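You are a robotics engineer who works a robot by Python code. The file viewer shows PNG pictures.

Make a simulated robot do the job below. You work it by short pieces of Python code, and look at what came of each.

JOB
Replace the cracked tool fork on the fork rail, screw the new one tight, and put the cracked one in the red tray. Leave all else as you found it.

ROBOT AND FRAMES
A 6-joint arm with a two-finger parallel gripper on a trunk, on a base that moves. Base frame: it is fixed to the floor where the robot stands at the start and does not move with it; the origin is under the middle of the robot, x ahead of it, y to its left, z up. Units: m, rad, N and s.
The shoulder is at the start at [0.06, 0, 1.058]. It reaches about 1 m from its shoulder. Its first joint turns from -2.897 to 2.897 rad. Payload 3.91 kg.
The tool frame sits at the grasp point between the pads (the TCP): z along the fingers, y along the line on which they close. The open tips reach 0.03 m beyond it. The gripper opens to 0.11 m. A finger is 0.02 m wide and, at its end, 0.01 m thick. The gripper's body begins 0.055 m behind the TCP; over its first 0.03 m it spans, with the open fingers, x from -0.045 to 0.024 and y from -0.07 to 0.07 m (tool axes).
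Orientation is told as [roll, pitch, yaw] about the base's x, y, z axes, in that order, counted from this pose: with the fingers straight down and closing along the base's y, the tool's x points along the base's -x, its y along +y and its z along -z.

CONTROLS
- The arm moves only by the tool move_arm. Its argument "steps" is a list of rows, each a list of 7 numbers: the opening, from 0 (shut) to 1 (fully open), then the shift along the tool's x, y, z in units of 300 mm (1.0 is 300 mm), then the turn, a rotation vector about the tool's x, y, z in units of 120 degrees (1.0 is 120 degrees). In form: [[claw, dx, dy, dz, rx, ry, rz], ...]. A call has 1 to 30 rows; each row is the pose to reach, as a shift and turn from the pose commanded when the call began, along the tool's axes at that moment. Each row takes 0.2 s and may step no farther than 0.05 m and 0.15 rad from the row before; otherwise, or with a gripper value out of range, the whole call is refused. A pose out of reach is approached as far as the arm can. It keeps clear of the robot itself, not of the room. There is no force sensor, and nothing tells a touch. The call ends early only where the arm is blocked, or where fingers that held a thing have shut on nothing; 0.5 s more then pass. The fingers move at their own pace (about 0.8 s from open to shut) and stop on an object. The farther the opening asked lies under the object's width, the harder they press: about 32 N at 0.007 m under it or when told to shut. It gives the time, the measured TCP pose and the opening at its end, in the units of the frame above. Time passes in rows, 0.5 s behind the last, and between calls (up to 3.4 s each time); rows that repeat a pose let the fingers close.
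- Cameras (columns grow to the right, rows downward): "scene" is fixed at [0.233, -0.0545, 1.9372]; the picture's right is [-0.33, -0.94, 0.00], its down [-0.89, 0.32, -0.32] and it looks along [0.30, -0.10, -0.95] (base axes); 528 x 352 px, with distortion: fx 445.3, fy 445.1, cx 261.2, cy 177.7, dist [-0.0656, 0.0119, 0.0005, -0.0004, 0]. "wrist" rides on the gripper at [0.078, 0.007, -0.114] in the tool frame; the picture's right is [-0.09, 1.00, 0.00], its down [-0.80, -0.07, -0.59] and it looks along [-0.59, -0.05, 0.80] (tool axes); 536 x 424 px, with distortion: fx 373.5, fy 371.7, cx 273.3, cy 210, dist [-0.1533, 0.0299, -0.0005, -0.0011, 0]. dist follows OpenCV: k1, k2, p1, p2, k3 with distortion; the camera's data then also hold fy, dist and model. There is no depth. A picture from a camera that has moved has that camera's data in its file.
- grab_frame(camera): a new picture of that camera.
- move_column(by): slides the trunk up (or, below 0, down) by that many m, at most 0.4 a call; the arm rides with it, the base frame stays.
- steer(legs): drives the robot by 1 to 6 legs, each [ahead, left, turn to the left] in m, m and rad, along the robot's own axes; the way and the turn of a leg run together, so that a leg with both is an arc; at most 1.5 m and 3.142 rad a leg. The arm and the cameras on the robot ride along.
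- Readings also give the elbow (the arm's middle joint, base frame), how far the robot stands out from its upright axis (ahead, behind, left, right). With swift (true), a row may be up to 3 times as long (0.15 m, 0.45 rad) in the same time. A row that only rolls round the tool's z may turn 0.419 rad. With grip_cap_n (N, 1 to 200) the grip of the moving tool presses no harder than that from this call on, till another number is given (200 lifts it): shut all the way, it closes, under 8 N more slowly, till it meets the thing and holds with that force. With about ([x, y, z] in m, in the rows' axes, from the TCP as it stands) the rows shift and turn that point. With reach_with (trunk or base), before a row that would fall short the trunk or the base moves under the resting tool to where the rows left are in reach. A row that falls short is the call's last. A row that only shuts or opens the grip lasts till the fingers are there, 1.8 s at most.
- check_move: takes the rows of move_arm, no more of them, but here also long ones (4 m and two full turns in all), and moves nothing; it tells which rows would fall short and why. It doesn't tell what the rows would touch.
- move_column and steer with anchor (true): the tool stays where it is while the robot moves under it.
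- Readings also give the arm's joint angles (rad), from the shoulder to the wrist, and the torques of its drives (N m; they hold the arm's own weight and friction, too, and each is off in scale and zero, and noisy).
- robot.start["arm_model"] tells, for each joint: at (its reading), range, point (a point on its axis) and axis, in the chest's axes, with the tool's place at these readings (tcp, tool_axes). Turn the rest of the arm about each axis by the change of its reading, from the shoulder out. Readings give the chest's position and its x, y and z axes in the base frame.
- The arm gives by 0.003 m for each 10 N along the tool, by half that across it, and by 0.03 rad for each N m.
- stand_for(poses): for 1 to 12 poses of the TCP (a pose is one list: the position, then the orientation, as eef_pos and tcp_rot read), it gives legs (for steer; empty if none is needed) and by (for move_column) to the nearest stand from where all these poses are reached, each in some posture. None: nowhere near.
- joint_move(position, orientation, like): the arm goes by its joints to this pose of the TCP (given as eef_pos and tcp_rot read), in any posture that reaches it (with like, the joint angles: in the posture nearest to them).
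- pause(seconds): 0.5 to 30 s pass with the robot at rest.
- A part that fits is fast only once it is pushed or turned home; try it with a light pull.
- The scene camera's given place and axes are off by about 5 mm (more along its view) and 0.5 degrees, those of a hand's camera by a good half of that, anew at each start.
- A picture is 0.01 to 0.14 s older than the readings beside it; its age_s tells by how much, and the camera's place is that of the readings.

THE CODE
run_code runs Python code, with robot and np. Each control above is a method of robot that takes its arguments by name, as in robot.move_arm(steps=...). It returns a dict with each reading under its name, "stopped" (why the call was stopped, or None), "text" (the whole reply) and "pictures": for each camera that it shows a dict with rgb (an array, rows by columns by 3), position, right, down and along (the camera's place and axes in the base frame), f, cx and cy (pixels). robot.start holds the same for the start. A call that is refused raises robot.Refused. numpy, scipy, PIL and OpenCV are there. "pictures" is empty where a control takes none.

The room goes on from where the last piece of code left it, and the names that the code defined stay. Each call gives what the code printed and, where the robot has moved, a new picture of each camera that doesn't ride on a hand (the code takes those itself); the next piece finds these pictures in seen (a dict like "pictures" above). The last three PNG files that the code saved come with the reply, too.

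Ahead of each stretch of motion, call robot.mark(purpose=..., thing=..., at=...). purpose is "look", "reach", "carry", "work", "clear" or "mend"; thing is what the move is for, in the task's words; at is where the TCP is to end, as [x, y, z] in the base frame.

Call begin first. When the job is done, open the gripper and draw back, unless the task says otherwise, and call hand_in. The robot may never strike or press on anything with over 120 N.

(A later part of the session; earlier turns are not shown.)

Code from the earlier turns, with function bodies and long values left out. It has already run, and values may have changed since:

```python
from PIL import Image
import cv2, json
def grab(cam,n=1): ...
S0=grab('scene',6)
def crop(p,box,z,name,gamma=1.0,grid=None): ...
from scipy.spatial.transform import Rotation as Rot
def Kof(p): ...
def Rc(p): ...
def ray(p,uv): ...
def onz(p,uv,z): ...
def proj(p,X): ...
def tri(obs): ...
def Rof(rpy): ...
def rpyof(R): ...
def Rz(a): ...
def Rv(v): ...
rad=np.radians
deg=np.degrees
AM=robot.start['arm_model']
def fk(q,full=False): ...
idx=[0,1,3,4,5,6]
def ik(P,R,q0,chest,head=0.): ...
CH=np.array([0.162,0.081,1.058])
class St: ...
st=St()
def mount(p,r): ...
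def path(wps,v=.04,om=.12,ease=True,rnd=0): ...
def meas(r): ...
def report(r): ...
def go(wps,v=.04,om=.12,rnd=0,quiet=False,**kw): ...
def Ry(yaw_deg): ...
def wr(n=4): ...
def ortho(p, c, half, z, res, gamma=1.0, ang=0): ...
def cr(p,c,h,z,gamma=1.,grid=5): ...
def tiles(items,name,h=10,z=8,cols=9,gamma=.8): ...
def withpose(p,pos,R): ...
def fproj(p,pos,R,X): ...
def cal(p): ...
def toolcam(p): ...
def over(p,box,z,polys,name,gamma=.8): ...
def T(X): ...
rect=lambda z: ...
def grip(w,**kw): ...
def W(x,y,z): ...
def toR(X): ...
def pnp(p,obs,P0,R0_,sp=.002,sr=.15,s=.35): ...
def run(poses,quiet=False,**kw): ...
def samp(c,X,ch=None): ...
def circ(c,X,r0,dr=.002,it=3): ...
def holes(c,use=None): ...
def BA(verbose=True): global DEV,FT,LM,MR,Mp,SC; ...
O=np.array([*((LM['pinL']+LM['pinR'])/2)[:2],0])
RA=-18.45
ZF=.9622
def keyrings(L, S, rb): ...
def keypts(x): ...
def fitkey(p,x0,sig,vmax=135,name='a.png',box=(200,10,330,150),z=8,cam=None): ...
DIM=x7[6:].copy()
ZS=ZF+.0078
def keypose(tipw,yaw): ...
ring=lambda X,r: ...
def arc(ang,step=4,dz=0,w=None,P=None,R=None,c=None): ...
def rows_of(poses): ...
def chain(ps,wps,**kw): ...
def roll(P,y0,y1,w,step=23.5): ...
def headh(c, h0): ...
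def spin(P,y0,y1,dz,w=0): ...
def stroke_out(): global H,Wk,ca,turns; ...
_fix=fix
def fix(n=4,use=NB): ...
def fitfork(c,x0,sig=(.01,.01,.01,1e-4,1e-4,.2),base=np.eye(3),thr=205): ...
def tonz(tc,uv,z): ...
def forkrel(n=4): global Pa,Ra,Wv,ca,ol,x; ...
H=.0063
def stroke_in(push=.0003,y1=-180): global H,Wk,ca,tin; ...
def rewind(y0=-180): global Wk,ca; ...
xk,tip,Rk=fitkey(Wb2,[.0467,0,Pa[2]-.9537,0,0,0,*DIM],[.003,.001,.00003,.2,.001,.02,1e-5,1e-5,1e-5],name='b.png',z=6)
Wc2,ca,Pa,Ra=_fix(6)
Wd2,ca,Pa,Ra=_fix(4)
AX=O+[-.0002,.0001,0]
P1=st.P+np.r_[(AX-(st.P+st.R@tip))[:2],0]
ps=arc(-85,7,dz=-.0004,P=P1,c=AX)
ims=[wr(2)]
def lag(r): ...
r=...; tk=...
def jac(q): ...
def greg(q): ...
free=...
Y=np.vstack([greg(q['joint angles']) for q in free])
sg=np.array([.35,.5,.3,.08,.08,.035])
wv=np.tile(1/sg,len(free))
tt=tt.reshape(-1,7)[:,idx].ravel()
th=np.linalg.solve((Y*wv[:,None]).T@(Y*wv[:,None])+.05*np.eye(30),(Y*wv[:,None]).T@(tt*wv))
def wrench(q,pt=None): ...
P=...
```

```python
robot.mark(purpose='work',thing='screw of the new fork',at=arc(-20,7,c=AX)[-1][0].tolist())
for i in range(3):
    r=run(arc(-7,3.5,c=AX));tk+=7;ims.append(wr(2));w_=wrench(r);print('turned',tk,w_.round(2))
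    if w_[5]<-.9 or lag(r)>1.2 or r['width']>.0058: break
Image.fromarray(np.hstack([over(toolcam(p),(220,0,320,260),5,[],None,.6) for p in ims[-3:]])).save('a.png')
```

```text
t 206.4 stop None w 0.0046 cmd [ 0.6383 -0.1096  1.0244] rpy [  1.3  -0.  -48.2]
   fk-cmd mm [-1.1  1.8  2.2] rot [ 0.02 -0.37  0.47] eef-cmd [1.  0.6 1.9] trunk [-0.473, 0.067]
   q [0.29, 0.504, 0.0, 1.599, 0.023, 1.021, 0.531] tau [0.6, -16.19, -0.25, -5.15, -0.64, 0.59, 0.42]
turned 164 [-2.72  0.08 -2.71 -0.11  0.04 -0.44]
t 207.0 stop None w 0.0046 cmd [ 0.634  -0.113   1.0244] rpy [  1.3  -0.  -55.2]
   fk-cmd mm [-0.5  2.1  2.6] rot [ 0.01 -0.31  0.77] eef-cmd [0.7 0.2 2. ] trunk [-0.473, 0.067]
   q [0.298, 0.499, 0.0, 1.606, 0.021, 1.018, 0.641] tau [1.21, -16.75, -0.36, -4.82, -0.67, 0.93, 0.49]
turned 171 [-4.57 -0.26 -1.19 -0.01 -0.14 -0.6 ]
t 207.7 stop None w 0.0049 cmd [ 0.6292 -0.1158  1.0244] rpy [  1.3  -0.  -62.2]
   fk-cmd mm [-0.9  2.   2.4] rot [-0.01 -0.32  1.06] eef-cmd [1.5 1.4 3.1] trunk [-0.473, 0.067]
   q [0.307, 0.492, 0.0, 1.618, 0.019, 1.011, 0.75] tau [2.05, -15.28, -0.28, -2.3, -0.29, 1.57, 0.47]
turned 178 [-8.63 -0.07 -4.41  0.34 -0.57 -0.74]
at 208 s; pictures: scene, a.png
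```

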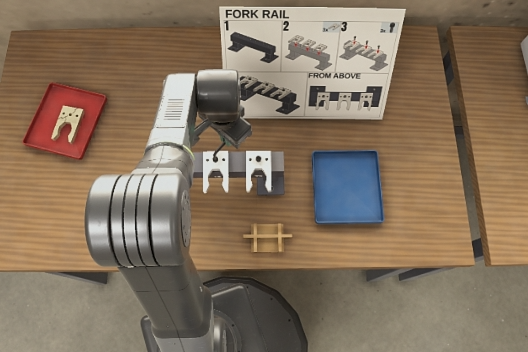

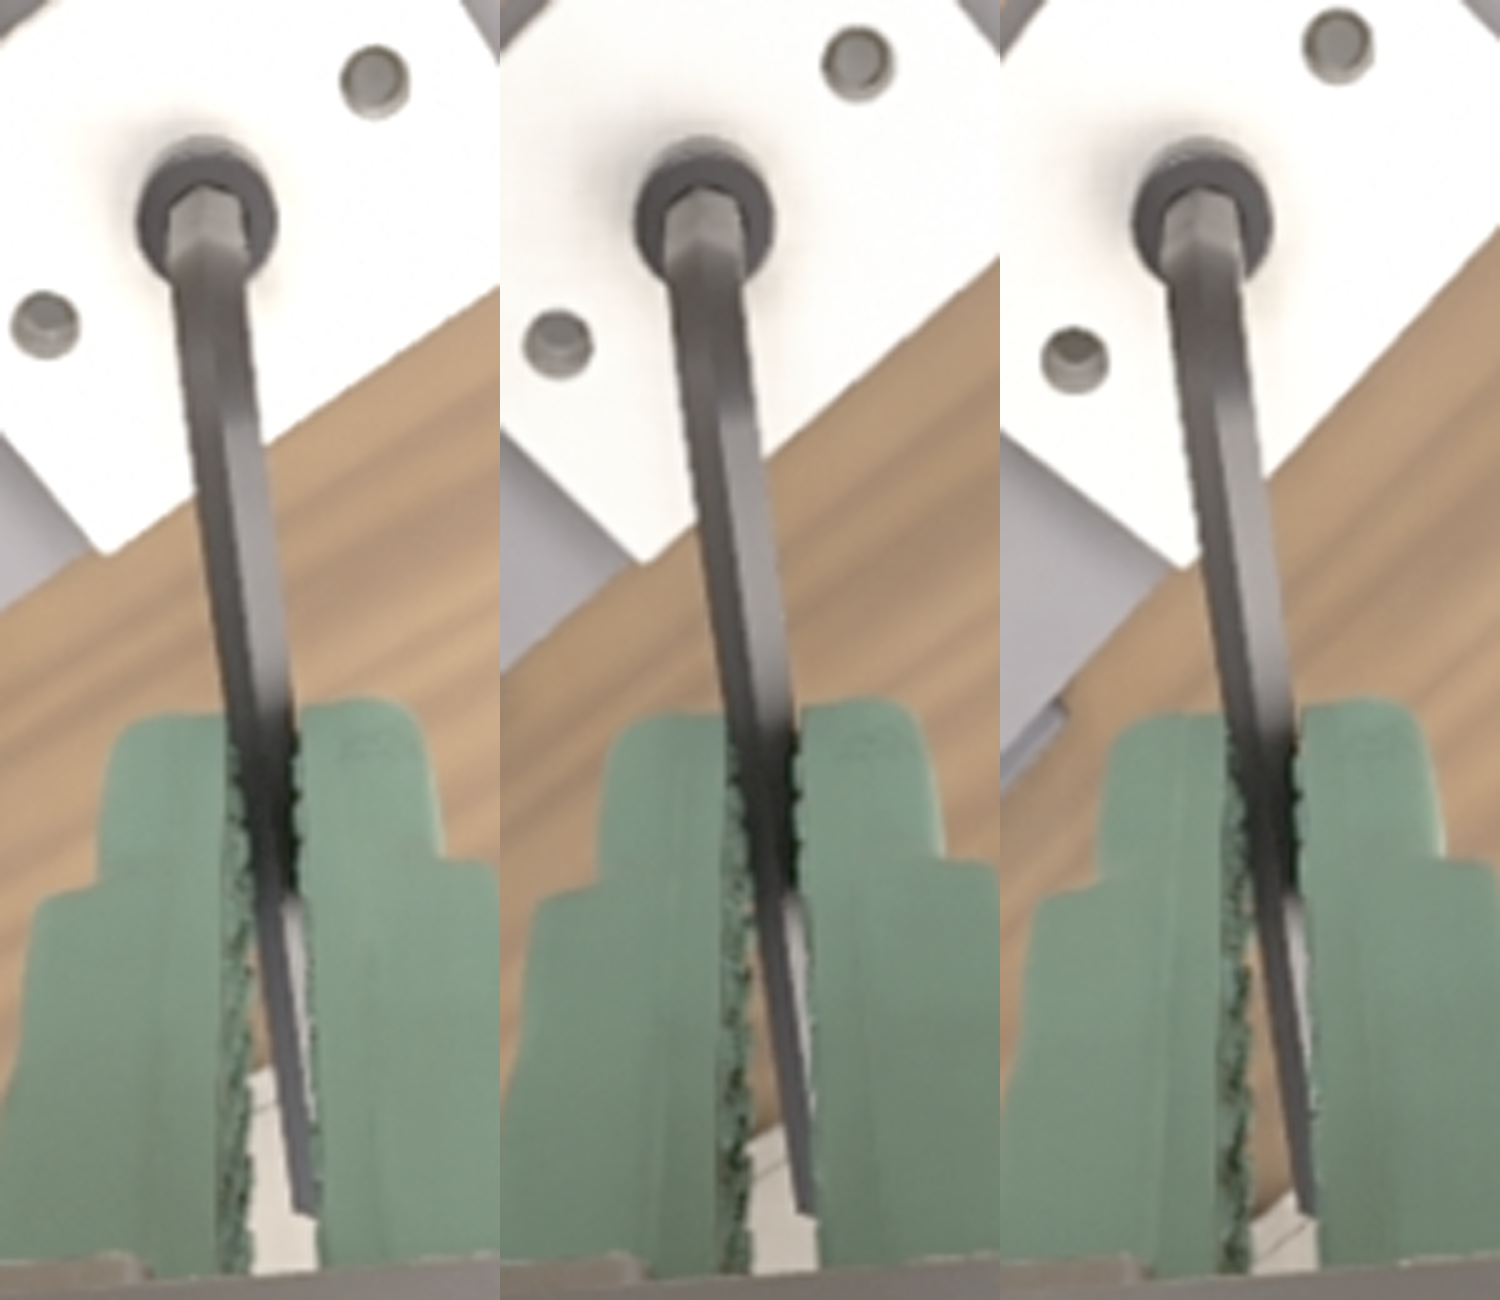

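```python
robot.mark(purpose='work',thing='screw of the new fork',at=arc(-24,7,c=AX)[-1][0].tolist())
lead=0
def tstep(a,dl):
    global tk,lead
    ps=arc(-a,4,c=AX);n=len(ps)
    ps=[(P+R@[0,-dl*(i+1)/n,0],R,w) for i,(P,R,w) in enumerate(ps)]
    r=run(ps);tk+=a;lead+=dl;ims.append(wr(2));w_=wrench(r);print('turned',tk,w_.round(2));return r,w_
print('tangent in tool',st.R.T@(arc(-1,1,c=AX)[0][0]-st.P))
for i in range(3):
    r,w_=tstep(8,.0005)
    if w_[5]<-1.3 or lag(r)>2 or r['width']>.006: break
Image.fromarray(np.hstack([over(toolcam(p),(220,0,320,260),5,[],None,.6) for p in ims[-3:]])).save('a.png')
```

```text
tangent in tool [ 0.     -0.0008 -0.    ]
t 208.4 stop None w 0.0054 cmd [ 0.6229 -0.1185  1.0244] rpy [  1.3  -0.  -70.2]
   fk-cmd mm [-0.1  1.7  2.3] rot [ 0.11 -0.61  1.03] eef-cmd [2.5 0.1 1.8] trunk [-0.473, 0.067]
   q [0.318, 0.483, 0.0, 1.632, 0.021, 1.0, 0.878] tau [2.48, -14.38, -0.14, -3.16, -0.42, 1.61, 0.63]
turned 186 [-6.42 -1.7  -3.97  0.66  0.02 -0.84]
t 209.3 stop None w 0.0056 cmd [ 0.6163 -0.1202  1.0244] rpy [  1.3  -0.  -78.2]
   fk-cmd mm [0.7 2.1 3.4] rot [-0.13 -0.96  0.86] eef-cmd [ 3.4 -0.2  2.9] trunk [-0.473, 0.067]
   q [0.323, 0.469, 0.0, 1.651, 0.016, 0.986, 1.018] tau [2.38, -13.86, -0.34, -1.03, -0.46, 2.46, 0.62]
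turned 194 [-10.25   0.21  -4.52   0.23  -0.13  -0.99]
t 210.3 stop None w 0.0058 cmd [ 0.6095 -0.1209  1.0244] rpy [  1.3  -0.  -86.2]
   fk-cmd mm [1.3 1.7 2.7] rot [-0.06 -1.15  0.89] eef-cmd [3.5 0.  2. ] trunk [-0.473, 0.067]
   q [0.33, 0.459, 0.0, 1.669, 0.016, 0.974, 1.15] tau [2.63, -14.01, -0.28, -0.83, -0.53, 2.83, 0.64]
turned 202 [-11.31   0.19  -2.94   0.26  -0.07  -1.07]
at 210 s; pictures: scene, a.png
```

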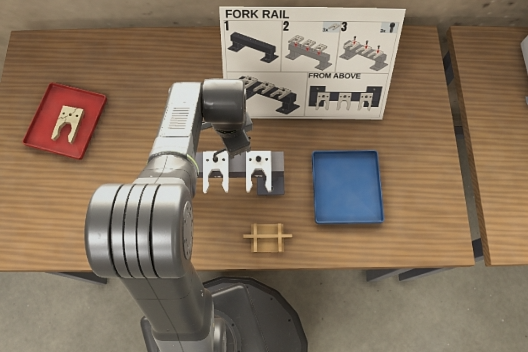

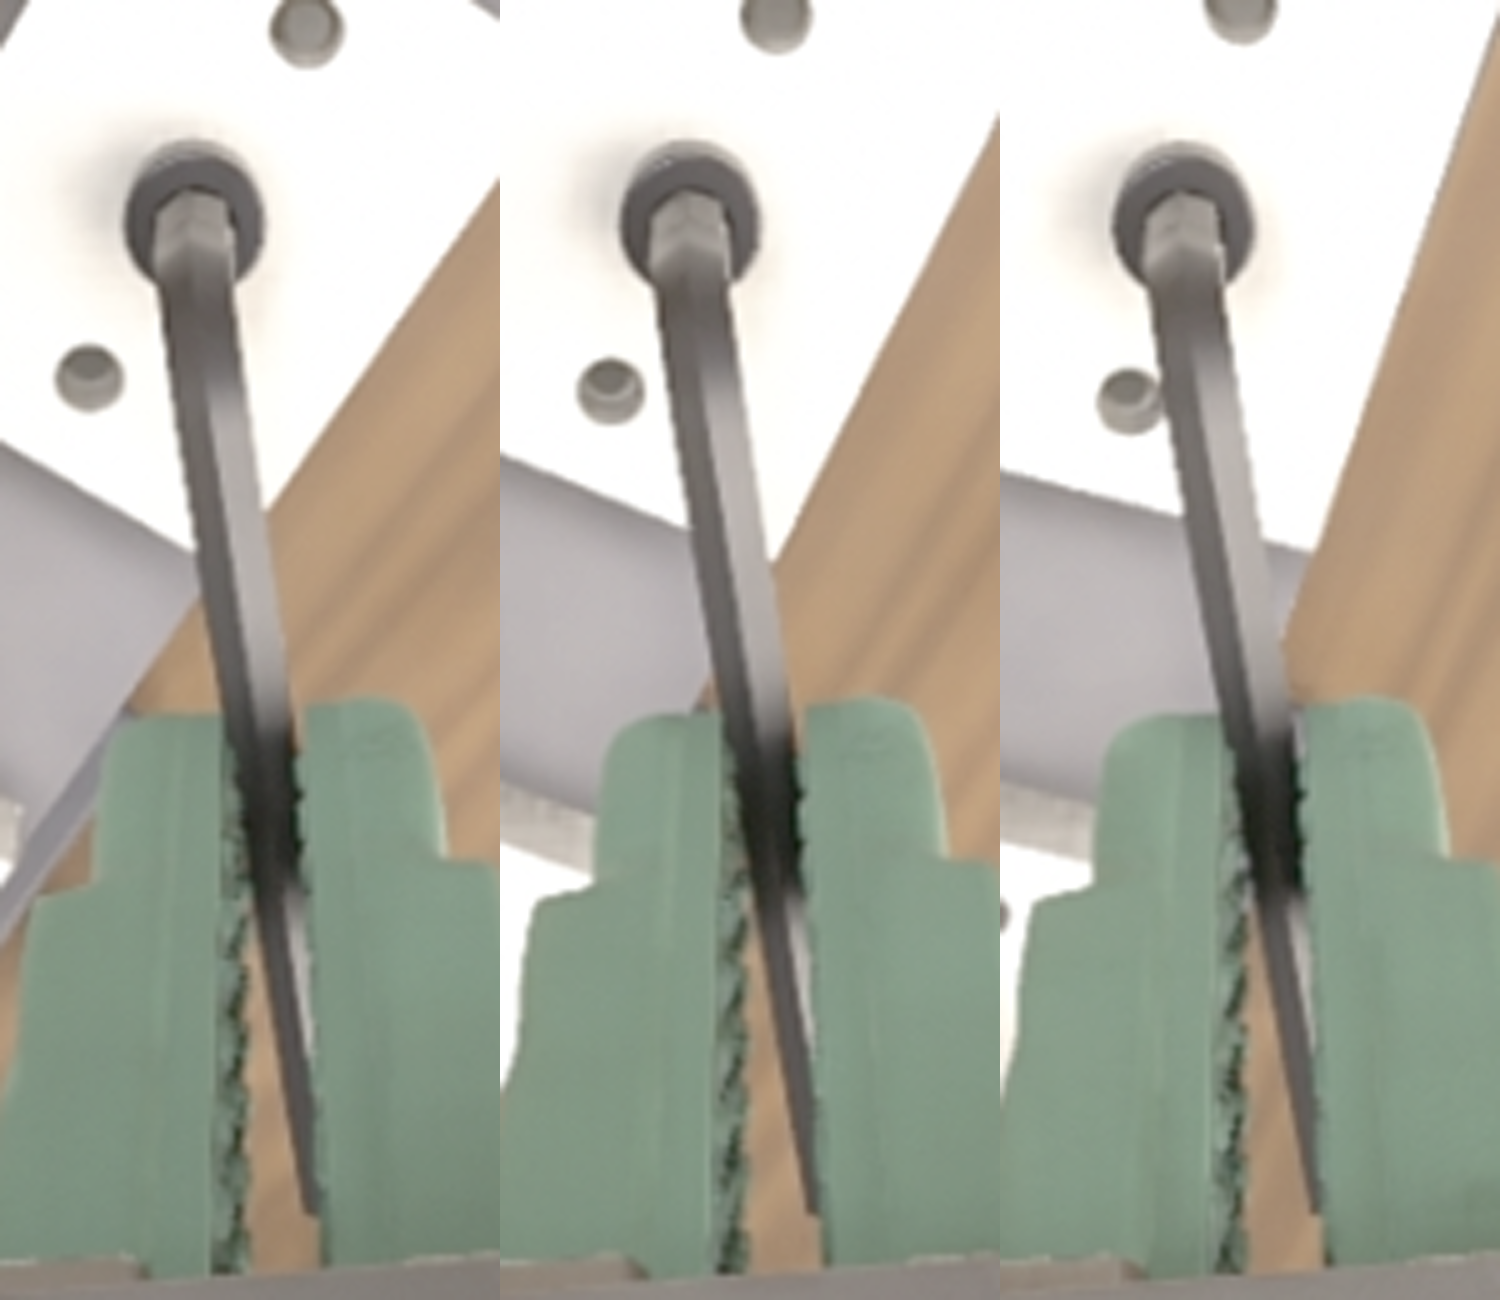

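```python
P1=st.P+st.R@[0,lead,0]
ps=arc(5.2,3,dz=.0006,P=P1,c=AX)
P,R,_=ps[-1]
ps+=[(P+[0,0,d],R,0) for d in (.001,.003,.006,.011,.02,.028)]
robot.mark(purpose='clear',thing='screw of the new fork',at=ps[-1][0].tolist())
r=run(ps)
Wx,ca,Pa,Ra=_fix(8)
over(ca,(100,0,450,270),4,[ring(O+[0,0,ZS],.0065)],'a.png',.7);
```

```text
t 212.2 stop stopped in row 8: the held thing left the tool; the commanded pose is now the measured one w 0.0 cmd [ 0.6151 -0.1204  1.053 ] rpy [  1.3  -0.  -81. ]
   fk-cmd mm [-3.1  1.   1.1] rot [ 0.05 -0.14  0.05] eef-cmd [-1.6  0.2  1.2] trunk [-0.474, 0.066]
   q [0.328, 0.429, 0.0, 1.623, 0.012, 1.068, 1.079] tau [0.08, -15.68, -0.2, -7.08, -0.72, -0.1, 0.04]
t: 212.2
eef_pos: [0.6135, -0.1202, 1.0542]
tcp_rot: [0.024, 0.0, -1.416]
width: 0.0
joint angles: [0.328, 0.429, 0.0, 1.623, 0.012, 1.068, 1.079]
joint torques: [0.08, -15.68, -0.2, -7.08, -0.72, -0.1, 0.04]
elbow: [0.349, 0.0363, 1.4717]
joints allow a turn about the tool's z of: [1.92, -4.014]
trunk travel left (down, up): [-0.474, 0.066]
robot x, y, heading: [0.1627, 0.0753, -0.008]
stands out: [0.52, 0.28, 0.28, 0.28]
chest position: [0.1641, 0.0799, 1.058]
chest axes: [[1.0, -0.0027, -0.0009], [0.0027, 1.0, 0.0005], [0.0009, -0.0005, 1.0]]
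stopped in row 8: the held thing left the tool; the commanded pose is now the measured one
Traceback (most recent call last):
  File "code63", line 7, in <module>
    r=run(ps)
  File "code23", line 12, in run
    report(r); print(r['text']); raise RuntimeError('stopped')
                                 ^^^^^^^^^^^^^^^^^^^^^^^^^^^^^
RuntimeError: stopped
at 212 s; pictures: scene
```

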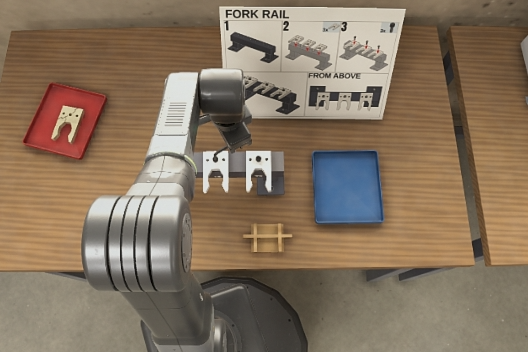

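```python
Wx,ca,Pa,Ra=_fix(8)
over(ca,(100,0,450,270),4,[ring(O+[0,0,ZS],.0065)],'a.png',.7);
S3=cal(grab('scene',6));crop(S3,(180,110,290,200),10,'b.png',.7)
```

```text
pnp d mm [-1.16  0.56 -0.3 ] deg [-0.    0.01  0.17] res [-0.4 -0.2  0.2  0.2  0.2 -0. ]
at 214 s; pictures: a.png, b.png
```

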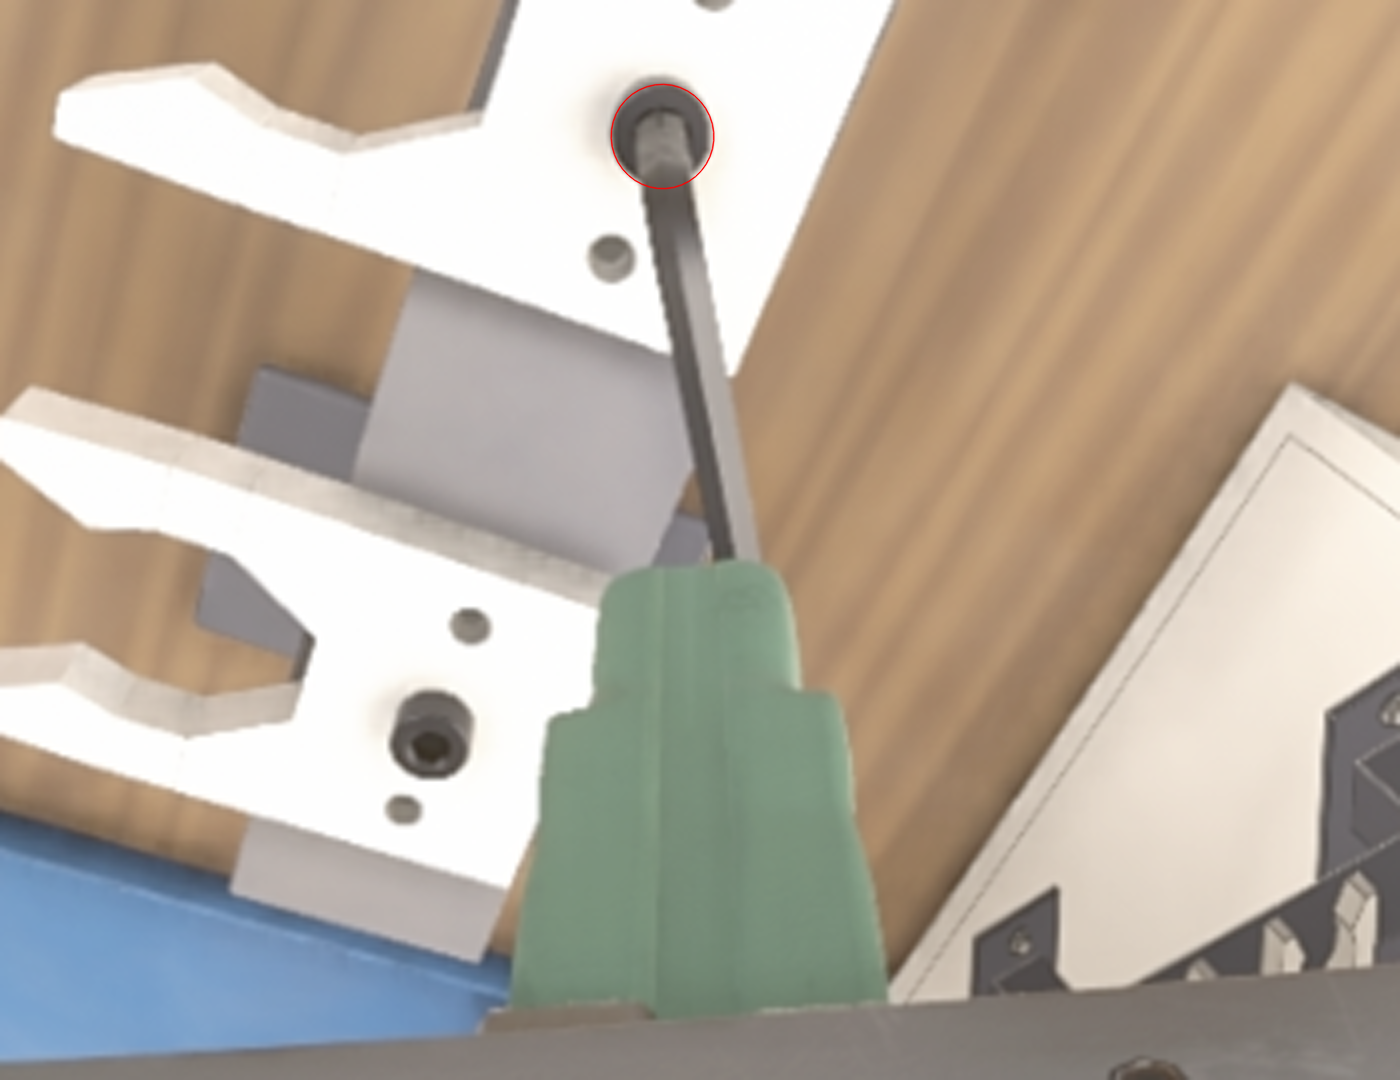

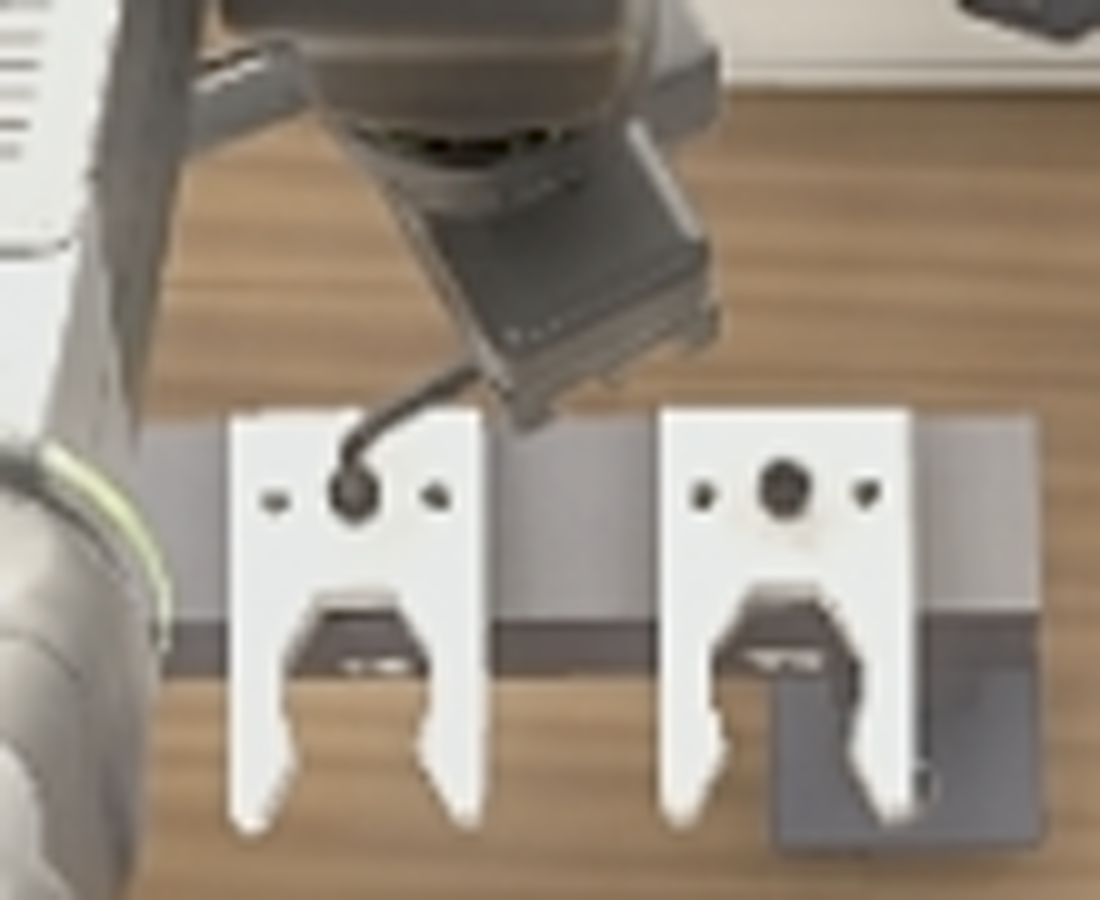

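```python
r=st.r
st.P,st.R=Pa.copy(),Ra.copy()
k0=Ra.T@(O+[0,0,ZS-.0043+DIM[1]]-Pa);e0=Rot.from_matrix(Ra.T@Ry(-77)).as_euler('xyz');print(k0,deg(e0))
Wy=dict(Wx);a=Wx['rgb'].copy();Wy['rgb']=a
# centre line of the long leg from its two outlines
g=Wx['rgb'][...,0].astype(float)
for v in (50,60,70,80,100,110,120,130,138): print(v,g[v,255:295].astype(int).tolist())
G,E=keypts(np.r_[k0,e0,DIM])
over(toolcam(Wx),(220,10,330,150),8,[G[:,i] for i in (1,2,4,5)],'a.png',.7)
over(S3,(195,130,255,180),16,[Pa+G.mean(1)@Ra.T,[O+[0,0,ZS]]],'b.png',.7);
```

```text
[0.0445 0.0005 0.0547] [ 1.2355  0.0873 -3.8257]
50 [254, 254, 254, 254, 251, 159, 72, 56, 59, 60, 59, 60, 63, 62, 62, 63, 62, 58, 114, 228, 252, 251, 251, 252, 253, 254, 254, 254, 254, 254, 254, 254, 255, 255, 254, 254, 255, 254, 254, 254]
60 [90, 125, 197, 251, 254, 254, 249, 132, 64, 67, 69, 69, 68, 74, 88, 94, 95, 96, 95, 95, 152, 251, 254, 254, 254, 254, 254, 254, 254, 254, 254, 254, 254, 254, 254, 255, 254, 254, 254, 255]
70 [228, 251, 254, 254, 254, 254, 254, 255, 249, 126, 69, 75, 76, 74, 77, 111, 147, 153, 153, 153, 152, 155, 203, 253, 254, 254, 254, 254, 254, 254, 254, 254, 254, 254, 254, 255, 255, 251, 201, 149]
80 [254, 254, 254, 254, 254, 254, 254, 254, 254, 255, 249, 171, 84, 70, 72, 70, 72, 110, 148, 157, 156, 155, 153, 161, 211, 253, 255, 254, 254, 254, 254, 255, 255, 251, 177, 144, 148, 148, 147, 145]
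100 [163, 162, 162, 160, 159, 158, 157, 155, 153, 152, 151, 150, 151, 151, 143, 101, 64, 60, 61, 59, 66, 113, 151, 153, 151, 151, 152, 150, 140, 135, 140, 142, 144, 145, 146, 146, 147, 147, 149, 151]
110 [162, 163, 162, 162, 161, 161, 160, 159, 157, 156, 154, 153, 152, 151, 151, 153, 148, 99, 61, 58, 60, 59, 67, 118, 152, 152, 151, 151, 153, 152, 146, 144, 148, 152, 154, 157, 158, 159, 160, 159]
120 [161, 160, 160, 160, 159, 159, 158, 157, 157, 157, 156, 155, 153, 154, 154, 153, 130, 107, 100, 76, 62, 60, 60, 58, 68, 116, 152, 153, 152, 152, 155, 151, 147, 150, 152, 154, 155, 155, 156, 153]
130 [160, 160, 160, 160, 161, 159, 159, 157, 156, 156, 156, 151, 128, 100, 97, 100, 99, 99, 97, 95, 88, 69, 57, 56, 57, 56, 69, 113, 149, 149, 148, 150, 152, 148, 143, 143, 141, 139, 138, 137]
138 [152, 153, 155, 155, 156, 155, 156, 157, 140, 104, 96, 97, 98, 98, 98, 100, 101, 101, 101, 101, 111, 121, 135, 70, 48, 50, 48, 49, 81, 133, 144, 143, 143, 146, 146, 133, 131, 139, 145, 148]
at 214 s; pictures: a.png, b.png
```

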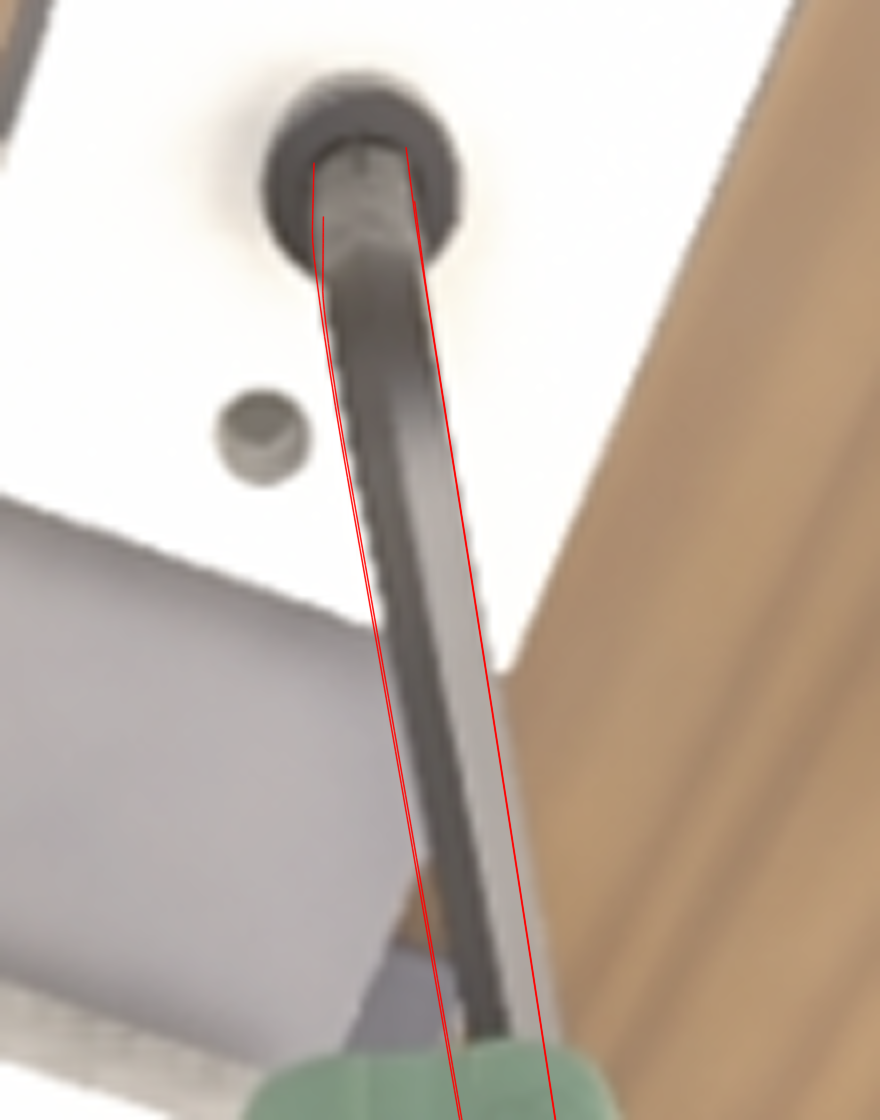

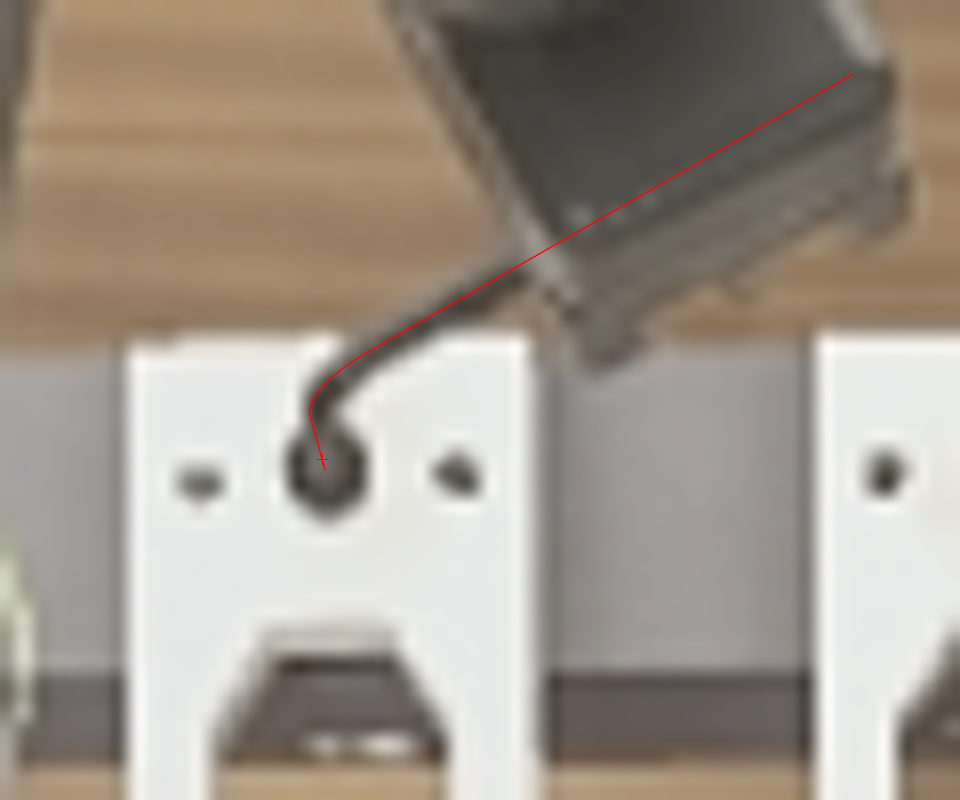

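```python
PITCH=np.arctan2(DIM[1],DIM[0])
Ko=O+[0,0,ZS-.0043+DIM[1]];Rt=Ry(-76.2)@Rv([0,-PITCH,0]);ko=np.array([.003,0,.018]);Pt_=Ko-Rt@ko
robot.mark(purpose='mend',thing='hex key',at=Pt_.tolist())
r=go([(Pt_+[0,0,.024],Rt,.02),(Pt_,Rt,.02)],v=.012,om=.1,rnd=.4)
Wz,ca,Pa,Ra=_fix(5)
print('key origin in tool',Ra.T@(Ko-Pa)*1e3)
G,E=keypts(np.r_[Ko,Rot.from_matrix(Ry(-76.2)).as_euler('xyz'),DIM])
over(ca,(180,40,380,260),5,[G.mean(1),ring(O+[0,0,ZS],.0065)],'a.png',.7);
```

```text
t 216.0 stop None w 0.0188 cmd [ 0.6078 -0.0725  1.016 ] rpy [  0.  -19.6 -76.2]
   fk-cmd mm [-2.4 -0.1  1.8] rot [ 0.11  0.11 -0.19] eef-cmd [-0.7 -1.   1.4] trunk [-0.474, 0.066]
   q [0.075, 0.41, 0.0, 1.92, -0.48, 0.764, 1.6] tau [0.1, -14.7, -0.26, -5.88, -0.72, -0.1, 0.01]
pnp d mm [-0.57  0.57  1.07] deg [ 0.05 -0.01 -0.15] res [ 0.5  0.2 -0.6 -0.3]
key origin in tool [ 2.6984  0.424  19.2371]
at 216 s; pictures: scene, a.png
```

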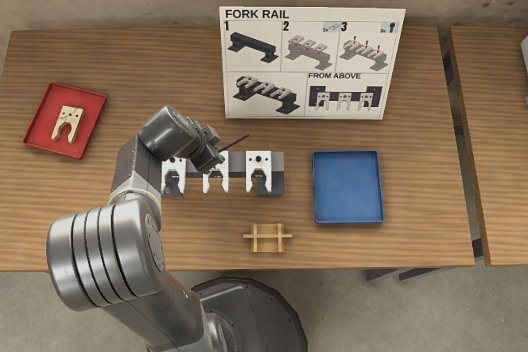

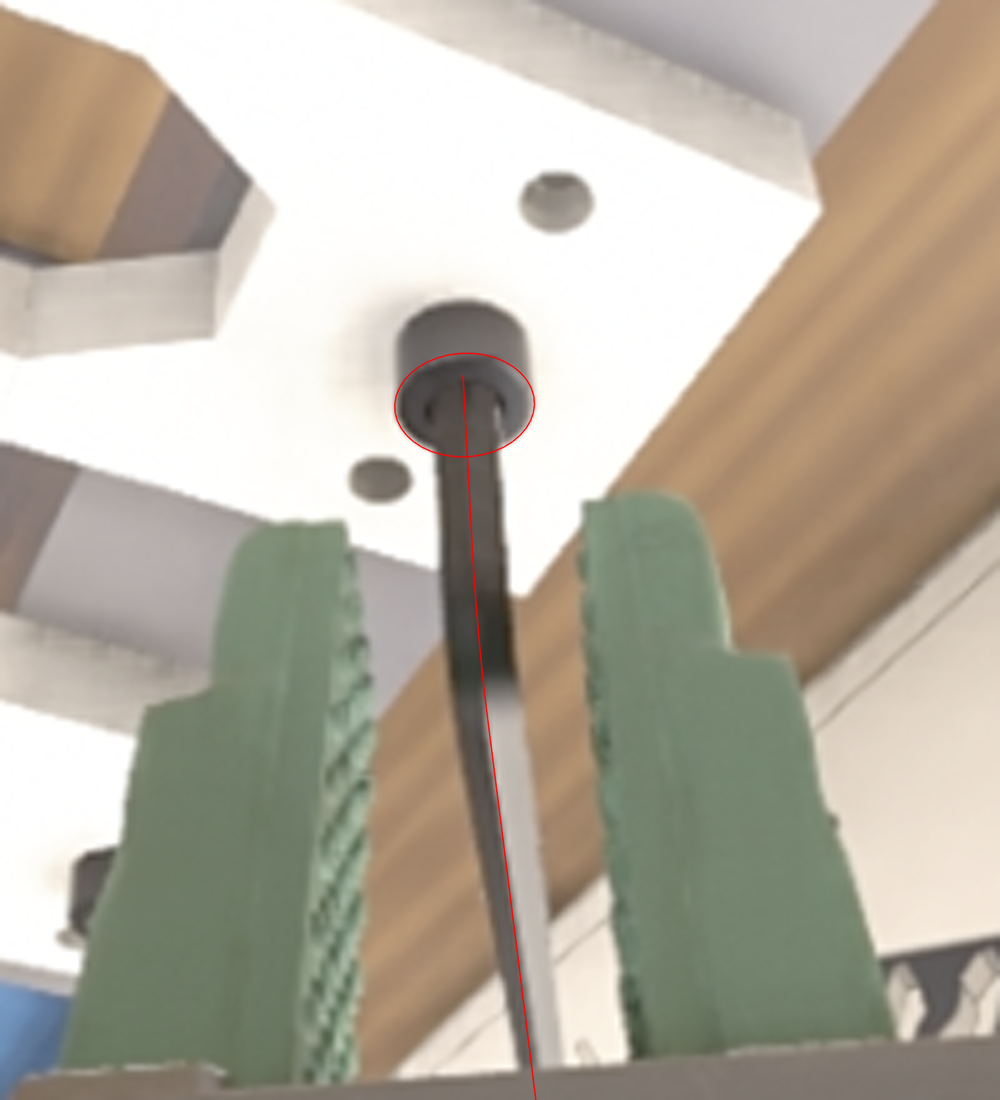

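```python
P=st.P+st.R@[0,.0003,0];R=Rz(rad(.5))@st.R
robot.mark(purpose='mend',thing='hex key',at=(P+[0,0,.02]).tolist())
r=run([(P,R,st.w),(P,R,0)]);print(wrench(r).round(2));A1=wr(2)
r=run([(P+[0,0,d],R,0) for d in (.001,.0025,.004)]);print(wrench(r).round(2));A2=wr(2)
Image.fromarray(np.hstack([over(toolcam(p),(200,60,350,260),5,[],None,.6) for p in (A1,A2)])).save('a.png')
```

```text
t 216.9 stop None w 0.0053 cmd [ 0.6081 -0.0724  1.016 ] rpy [  0.  -19.6 -75.7]
   fk-cmd mm [-2.8 -0.2  1.6] rot [-0.11 -0.4  -0.25] eef-cmd [-0.8 -1.1  1.1] trunk [-0.474, 0.066]
   q [0.075, 0.407, 0.0, 1.929, -0.492, 0.749, 1.606] tau [-0.54, -13.97, -0.29, -5.13, -0.62, 0.04, 0.09]
[-1.48  1.13 -0.16 -0.5  -0.33  0.02]
t 217.9 stop None w 0.0053 cmd [ 0.6081 -0.0724  1.02  ] rpy [  0.  -19.6 -75.7]
   fk-cmd mm [-1.9  0.2  1.4] rot [-0.28 -0.4  -0.18] eef-cmd [-1.6 -1.7 -0. ] trunk [-0.474, 0.066]
   q [0.072, 0.401, 0.0, 1.923, -0.49, 0.761, 1.602] tau [-1.56, -14.84, -0.25, -6.21, -0.61, -0.24, 0.1]
[-0.57  3.43  2.36 -0.52 -0.24 -0.  ]
at 218 s; pictures: scene, a.png
```

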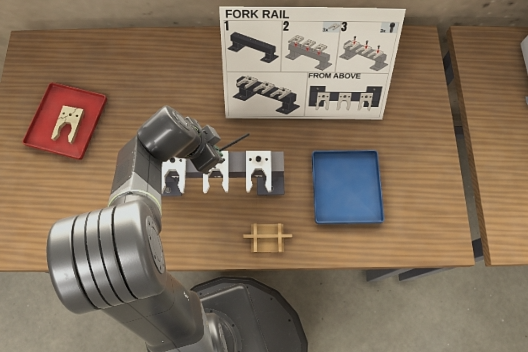

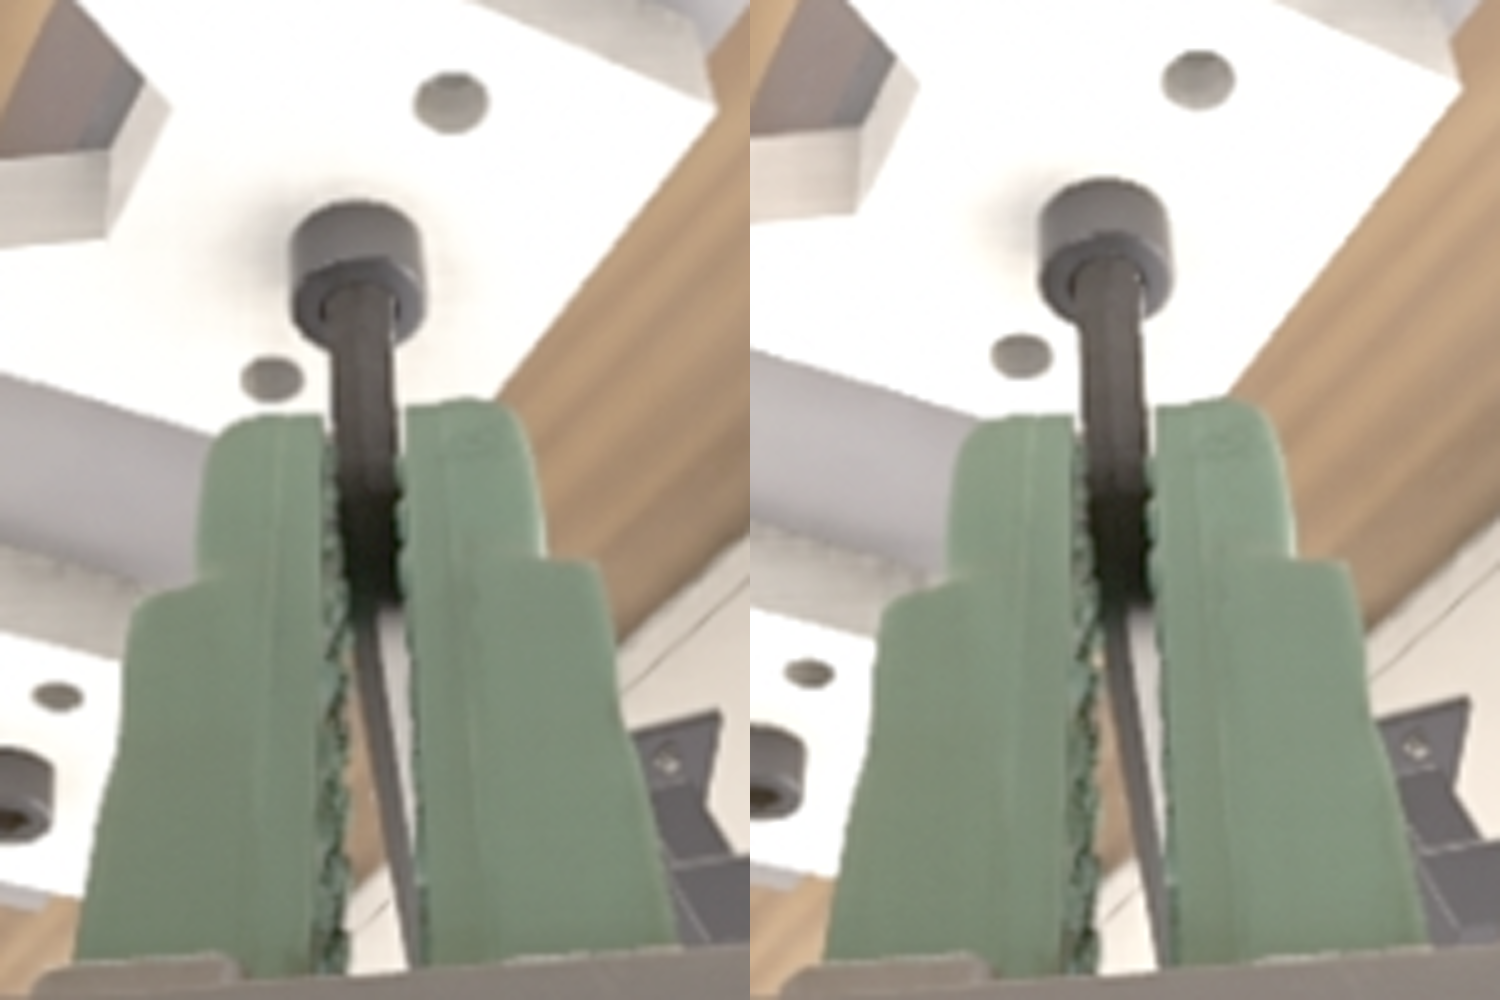

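```python
B=np.array([.9063,-.0876,.8525]);ul=Rz(rad(6))@[1,0,0];E_=B-DIM[0]*ul;uh=Rz(rad(6)+PITCH)@[1,0,0];HY=deg(rad(6)+PITCH)-180
ko=np.array([.0027,0,.0192])
apex=E_+uh*DIM[0]*np.cos(PITCH);apex[2]=.8495+.0030+DIM[0]*np.sin(PITCH)
PL=apex-Ry(HY)@ko;print(PL,HY)
robot.mark(purpose='carry',thing='hex key',at=PL.tolist())
ps=[(st.P+[0,0,d],st.R,0) for d in (.002,.006,.014)]
ps=chain(ps,[(st.P+[0.005,0,.035],st.R,0),([.74,-.045,1.05],Ry(-135),0),(PL+[-.02,.008,.085],Ry(HY),0),(PL+[0,0,.012],Ry(HY),0)],v=.035,om=.14,rnd=.7)
r=run(ps)
A3=wr(4)
x3,t3,R3=fitkey(A3,[*ko,0,PITCH,0,*DIM],[.001,.001,.001,.05,.03,.03,1e-5,1e-5,1e-5],box=(200,80,350,260),z=5,vmax=138)
```

```text
[ 0.8907 -0.0613  0.9022] -154.35348917115866
t 222.3 stop None w 0.0053 cmd [ 0.8907 -0.0613  0.9142] rpy [   0.     0.  -154.4]
   fk-cmd mm [-2.5  0.4  3.3] rot [-0.13 -0.31  0.12] eef-cmd [ 0.3 -1.9  1.6] trunk [-0.474, 0.066]
   q [0.112, 1.096, 0.0, 0.848, -0.003, 1.192, 2.581] tau [-0.51, -31.11, -0.22, -7.92, -0.86, -0.05, 0.1]
key pos [ 2.33 -0.15 19.54] rot [ 0.44 19.73  1.31] dims [90.6  32.34  9.77] tip [13.25 -0.15 49.98] rms 0.17200000000000001 sd [ 0.7  0.2  0.9  9.1 24.7 22.5  0.   0.   0. ]
at 222 s; pictures: scene, a.png
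```

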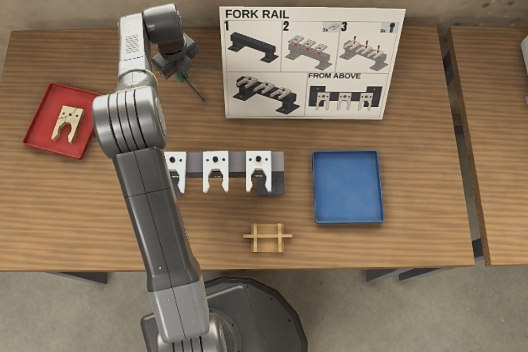

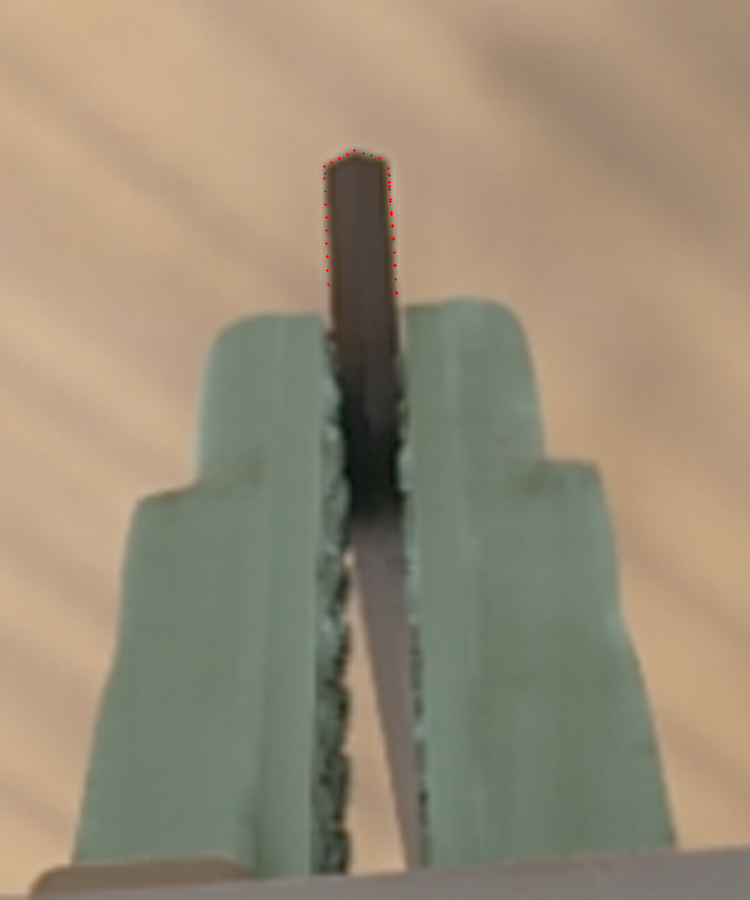

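```python
nh=Rz(-np.pi/2)@uh
def lay(phi,s=.0586):
    v=uh*np.cos(PITCH)+(nh*np.sin(rad(phi))+np.array([0,0,1])*np.cos(rad(phi)))*np.sin(PITCH)
    Q=E_+s*v;return (np.array([Q[0],Q[1],max(.8812,Q[2]+.021)]),Ry(deg(np.arctan2(v[1],v[0]))-180),.014)
P=PL-[0,0,.0012]
robot.mark(purpose='carry',thing='hex key',at=lay(90)[0].tolist())
ps=path([(P,Ry(HY),0)],v=.005)+[(P,Ry(HY),.014)]
ps=chain(ps,[lay(15)],v=.008,ease=False)+[lay(f) for f in (26,38,50,63,77,90)]
r=run(ps)
A4=wr(3);c=cal(A4)
over(c,(150,0,400,270),4,[[LM['six']],[LM['kshort']],[LM['klong']]],'a.png');
```

```text
t 226.0 stop None w 0.0148 cmd [ 0.8745 -0.0909  0.8812] rpy [   0.    0. -174.]
   fk-cmd mm [-0.3 -0.4  6. ] rot [ 0.13 -0.28 -0.06] eef-cmd [ 0.6 -1.8  4. ] trunk [-0.474, 0.066]
   q [0.161, 1.122, 0.0, 0.888, 0.002, 1.127, 2.876] tau [0.56, -24.82, -0.34, -6.31, -0.68, -0.59, 0.12]
at 226 s; pictures: scene, a.png
```

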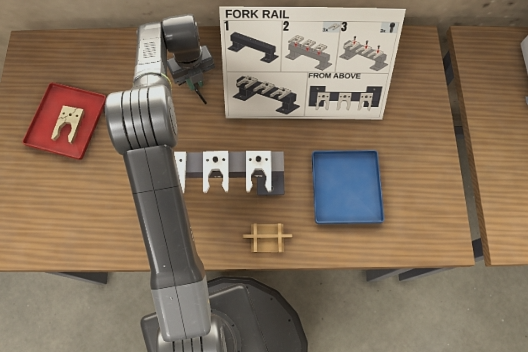

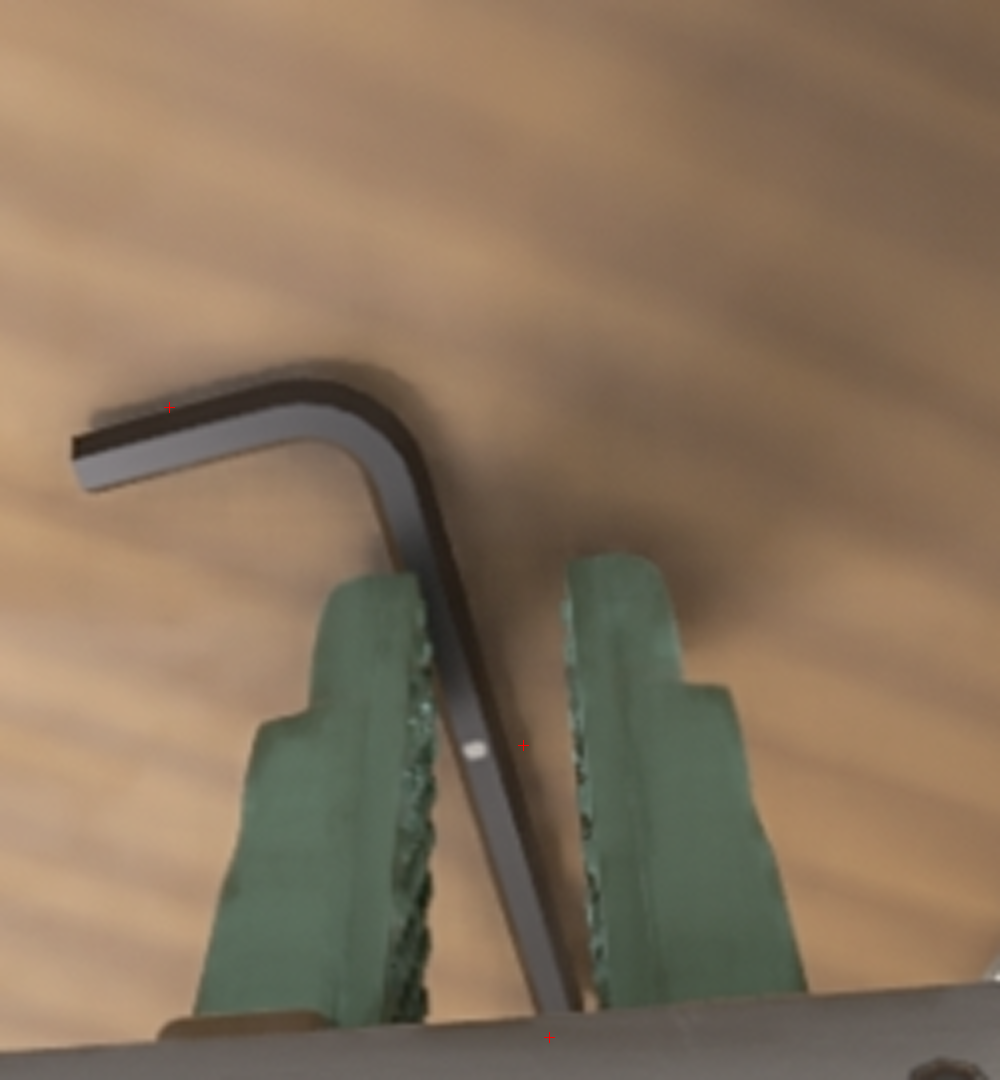

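```python
PE=np.array([.70,.03,1.11])
robot.mark(purpose='clear',thing='hex key',at=PE.tolist())
ps=[(st.P+[0,0,.008],st.R,.014)]
ps=chain(ps,[(st.P+[0,.012,.06],st.R,.03),([.81,-.02,1.05],Ry(-168),.08),(PE,Ry(-160),.11)],v=.04,rnd=.8)
r=run(ps)
A5,ca,Pa,Ra=fix(6)
for y in (.0997,0,-.0997): fitfork(ca,[*W(0,y,ZF),0,0,rad(RA)])
print('head',headh(ca,0.)*1e3)
over(ca,(100,40,450,270),4,[],'a.png',.9)
S4=cal(grab('scene',6))
Image.fromarray(np.vstack([cv2.resize(p['rgb'][:280],None,fx=2.6,fy=2.6,interpolation=cv2.INTER_CUBIC) for p in (S0,S4)])).save('b.png')
```

```text
t 228.6 stop None w 0.1095 cmd [0.7  0.03 1.11] rpy [   0.    0. -160.]
   fk-cmd mm [-3.3  1.7  2.1] rot [ 0.18 -0.15  0.05] eef-cmd [-1.5  0.2 -0.3] trunk [-0.474, 0.066]
   q [-0.035, 0.449, 0.0, 1.412, 0.002, 1.278, 2.826] tau [0.32, -17.13, -0.22, -8.53, -0.71, 0.0, 0.03]
fork [0.6449 0.019  0.9627] [  0.     0.   -18.54] bloom 1.41 n 223 med 0.12299999999999998
fork [ 0.6137 -0.0766  0.9626] [  0.     0.   -17.55] bloom 0.34 n 141 med 0.144
fork [ 0.5771 -0.1697  0.9618] [ -0.   -0.  -19.5] bloom 0.0 n 4 med 0.045
head [-0.0918 -1.3817]
at 229 s; pictures: scene, a.png, b.png
```

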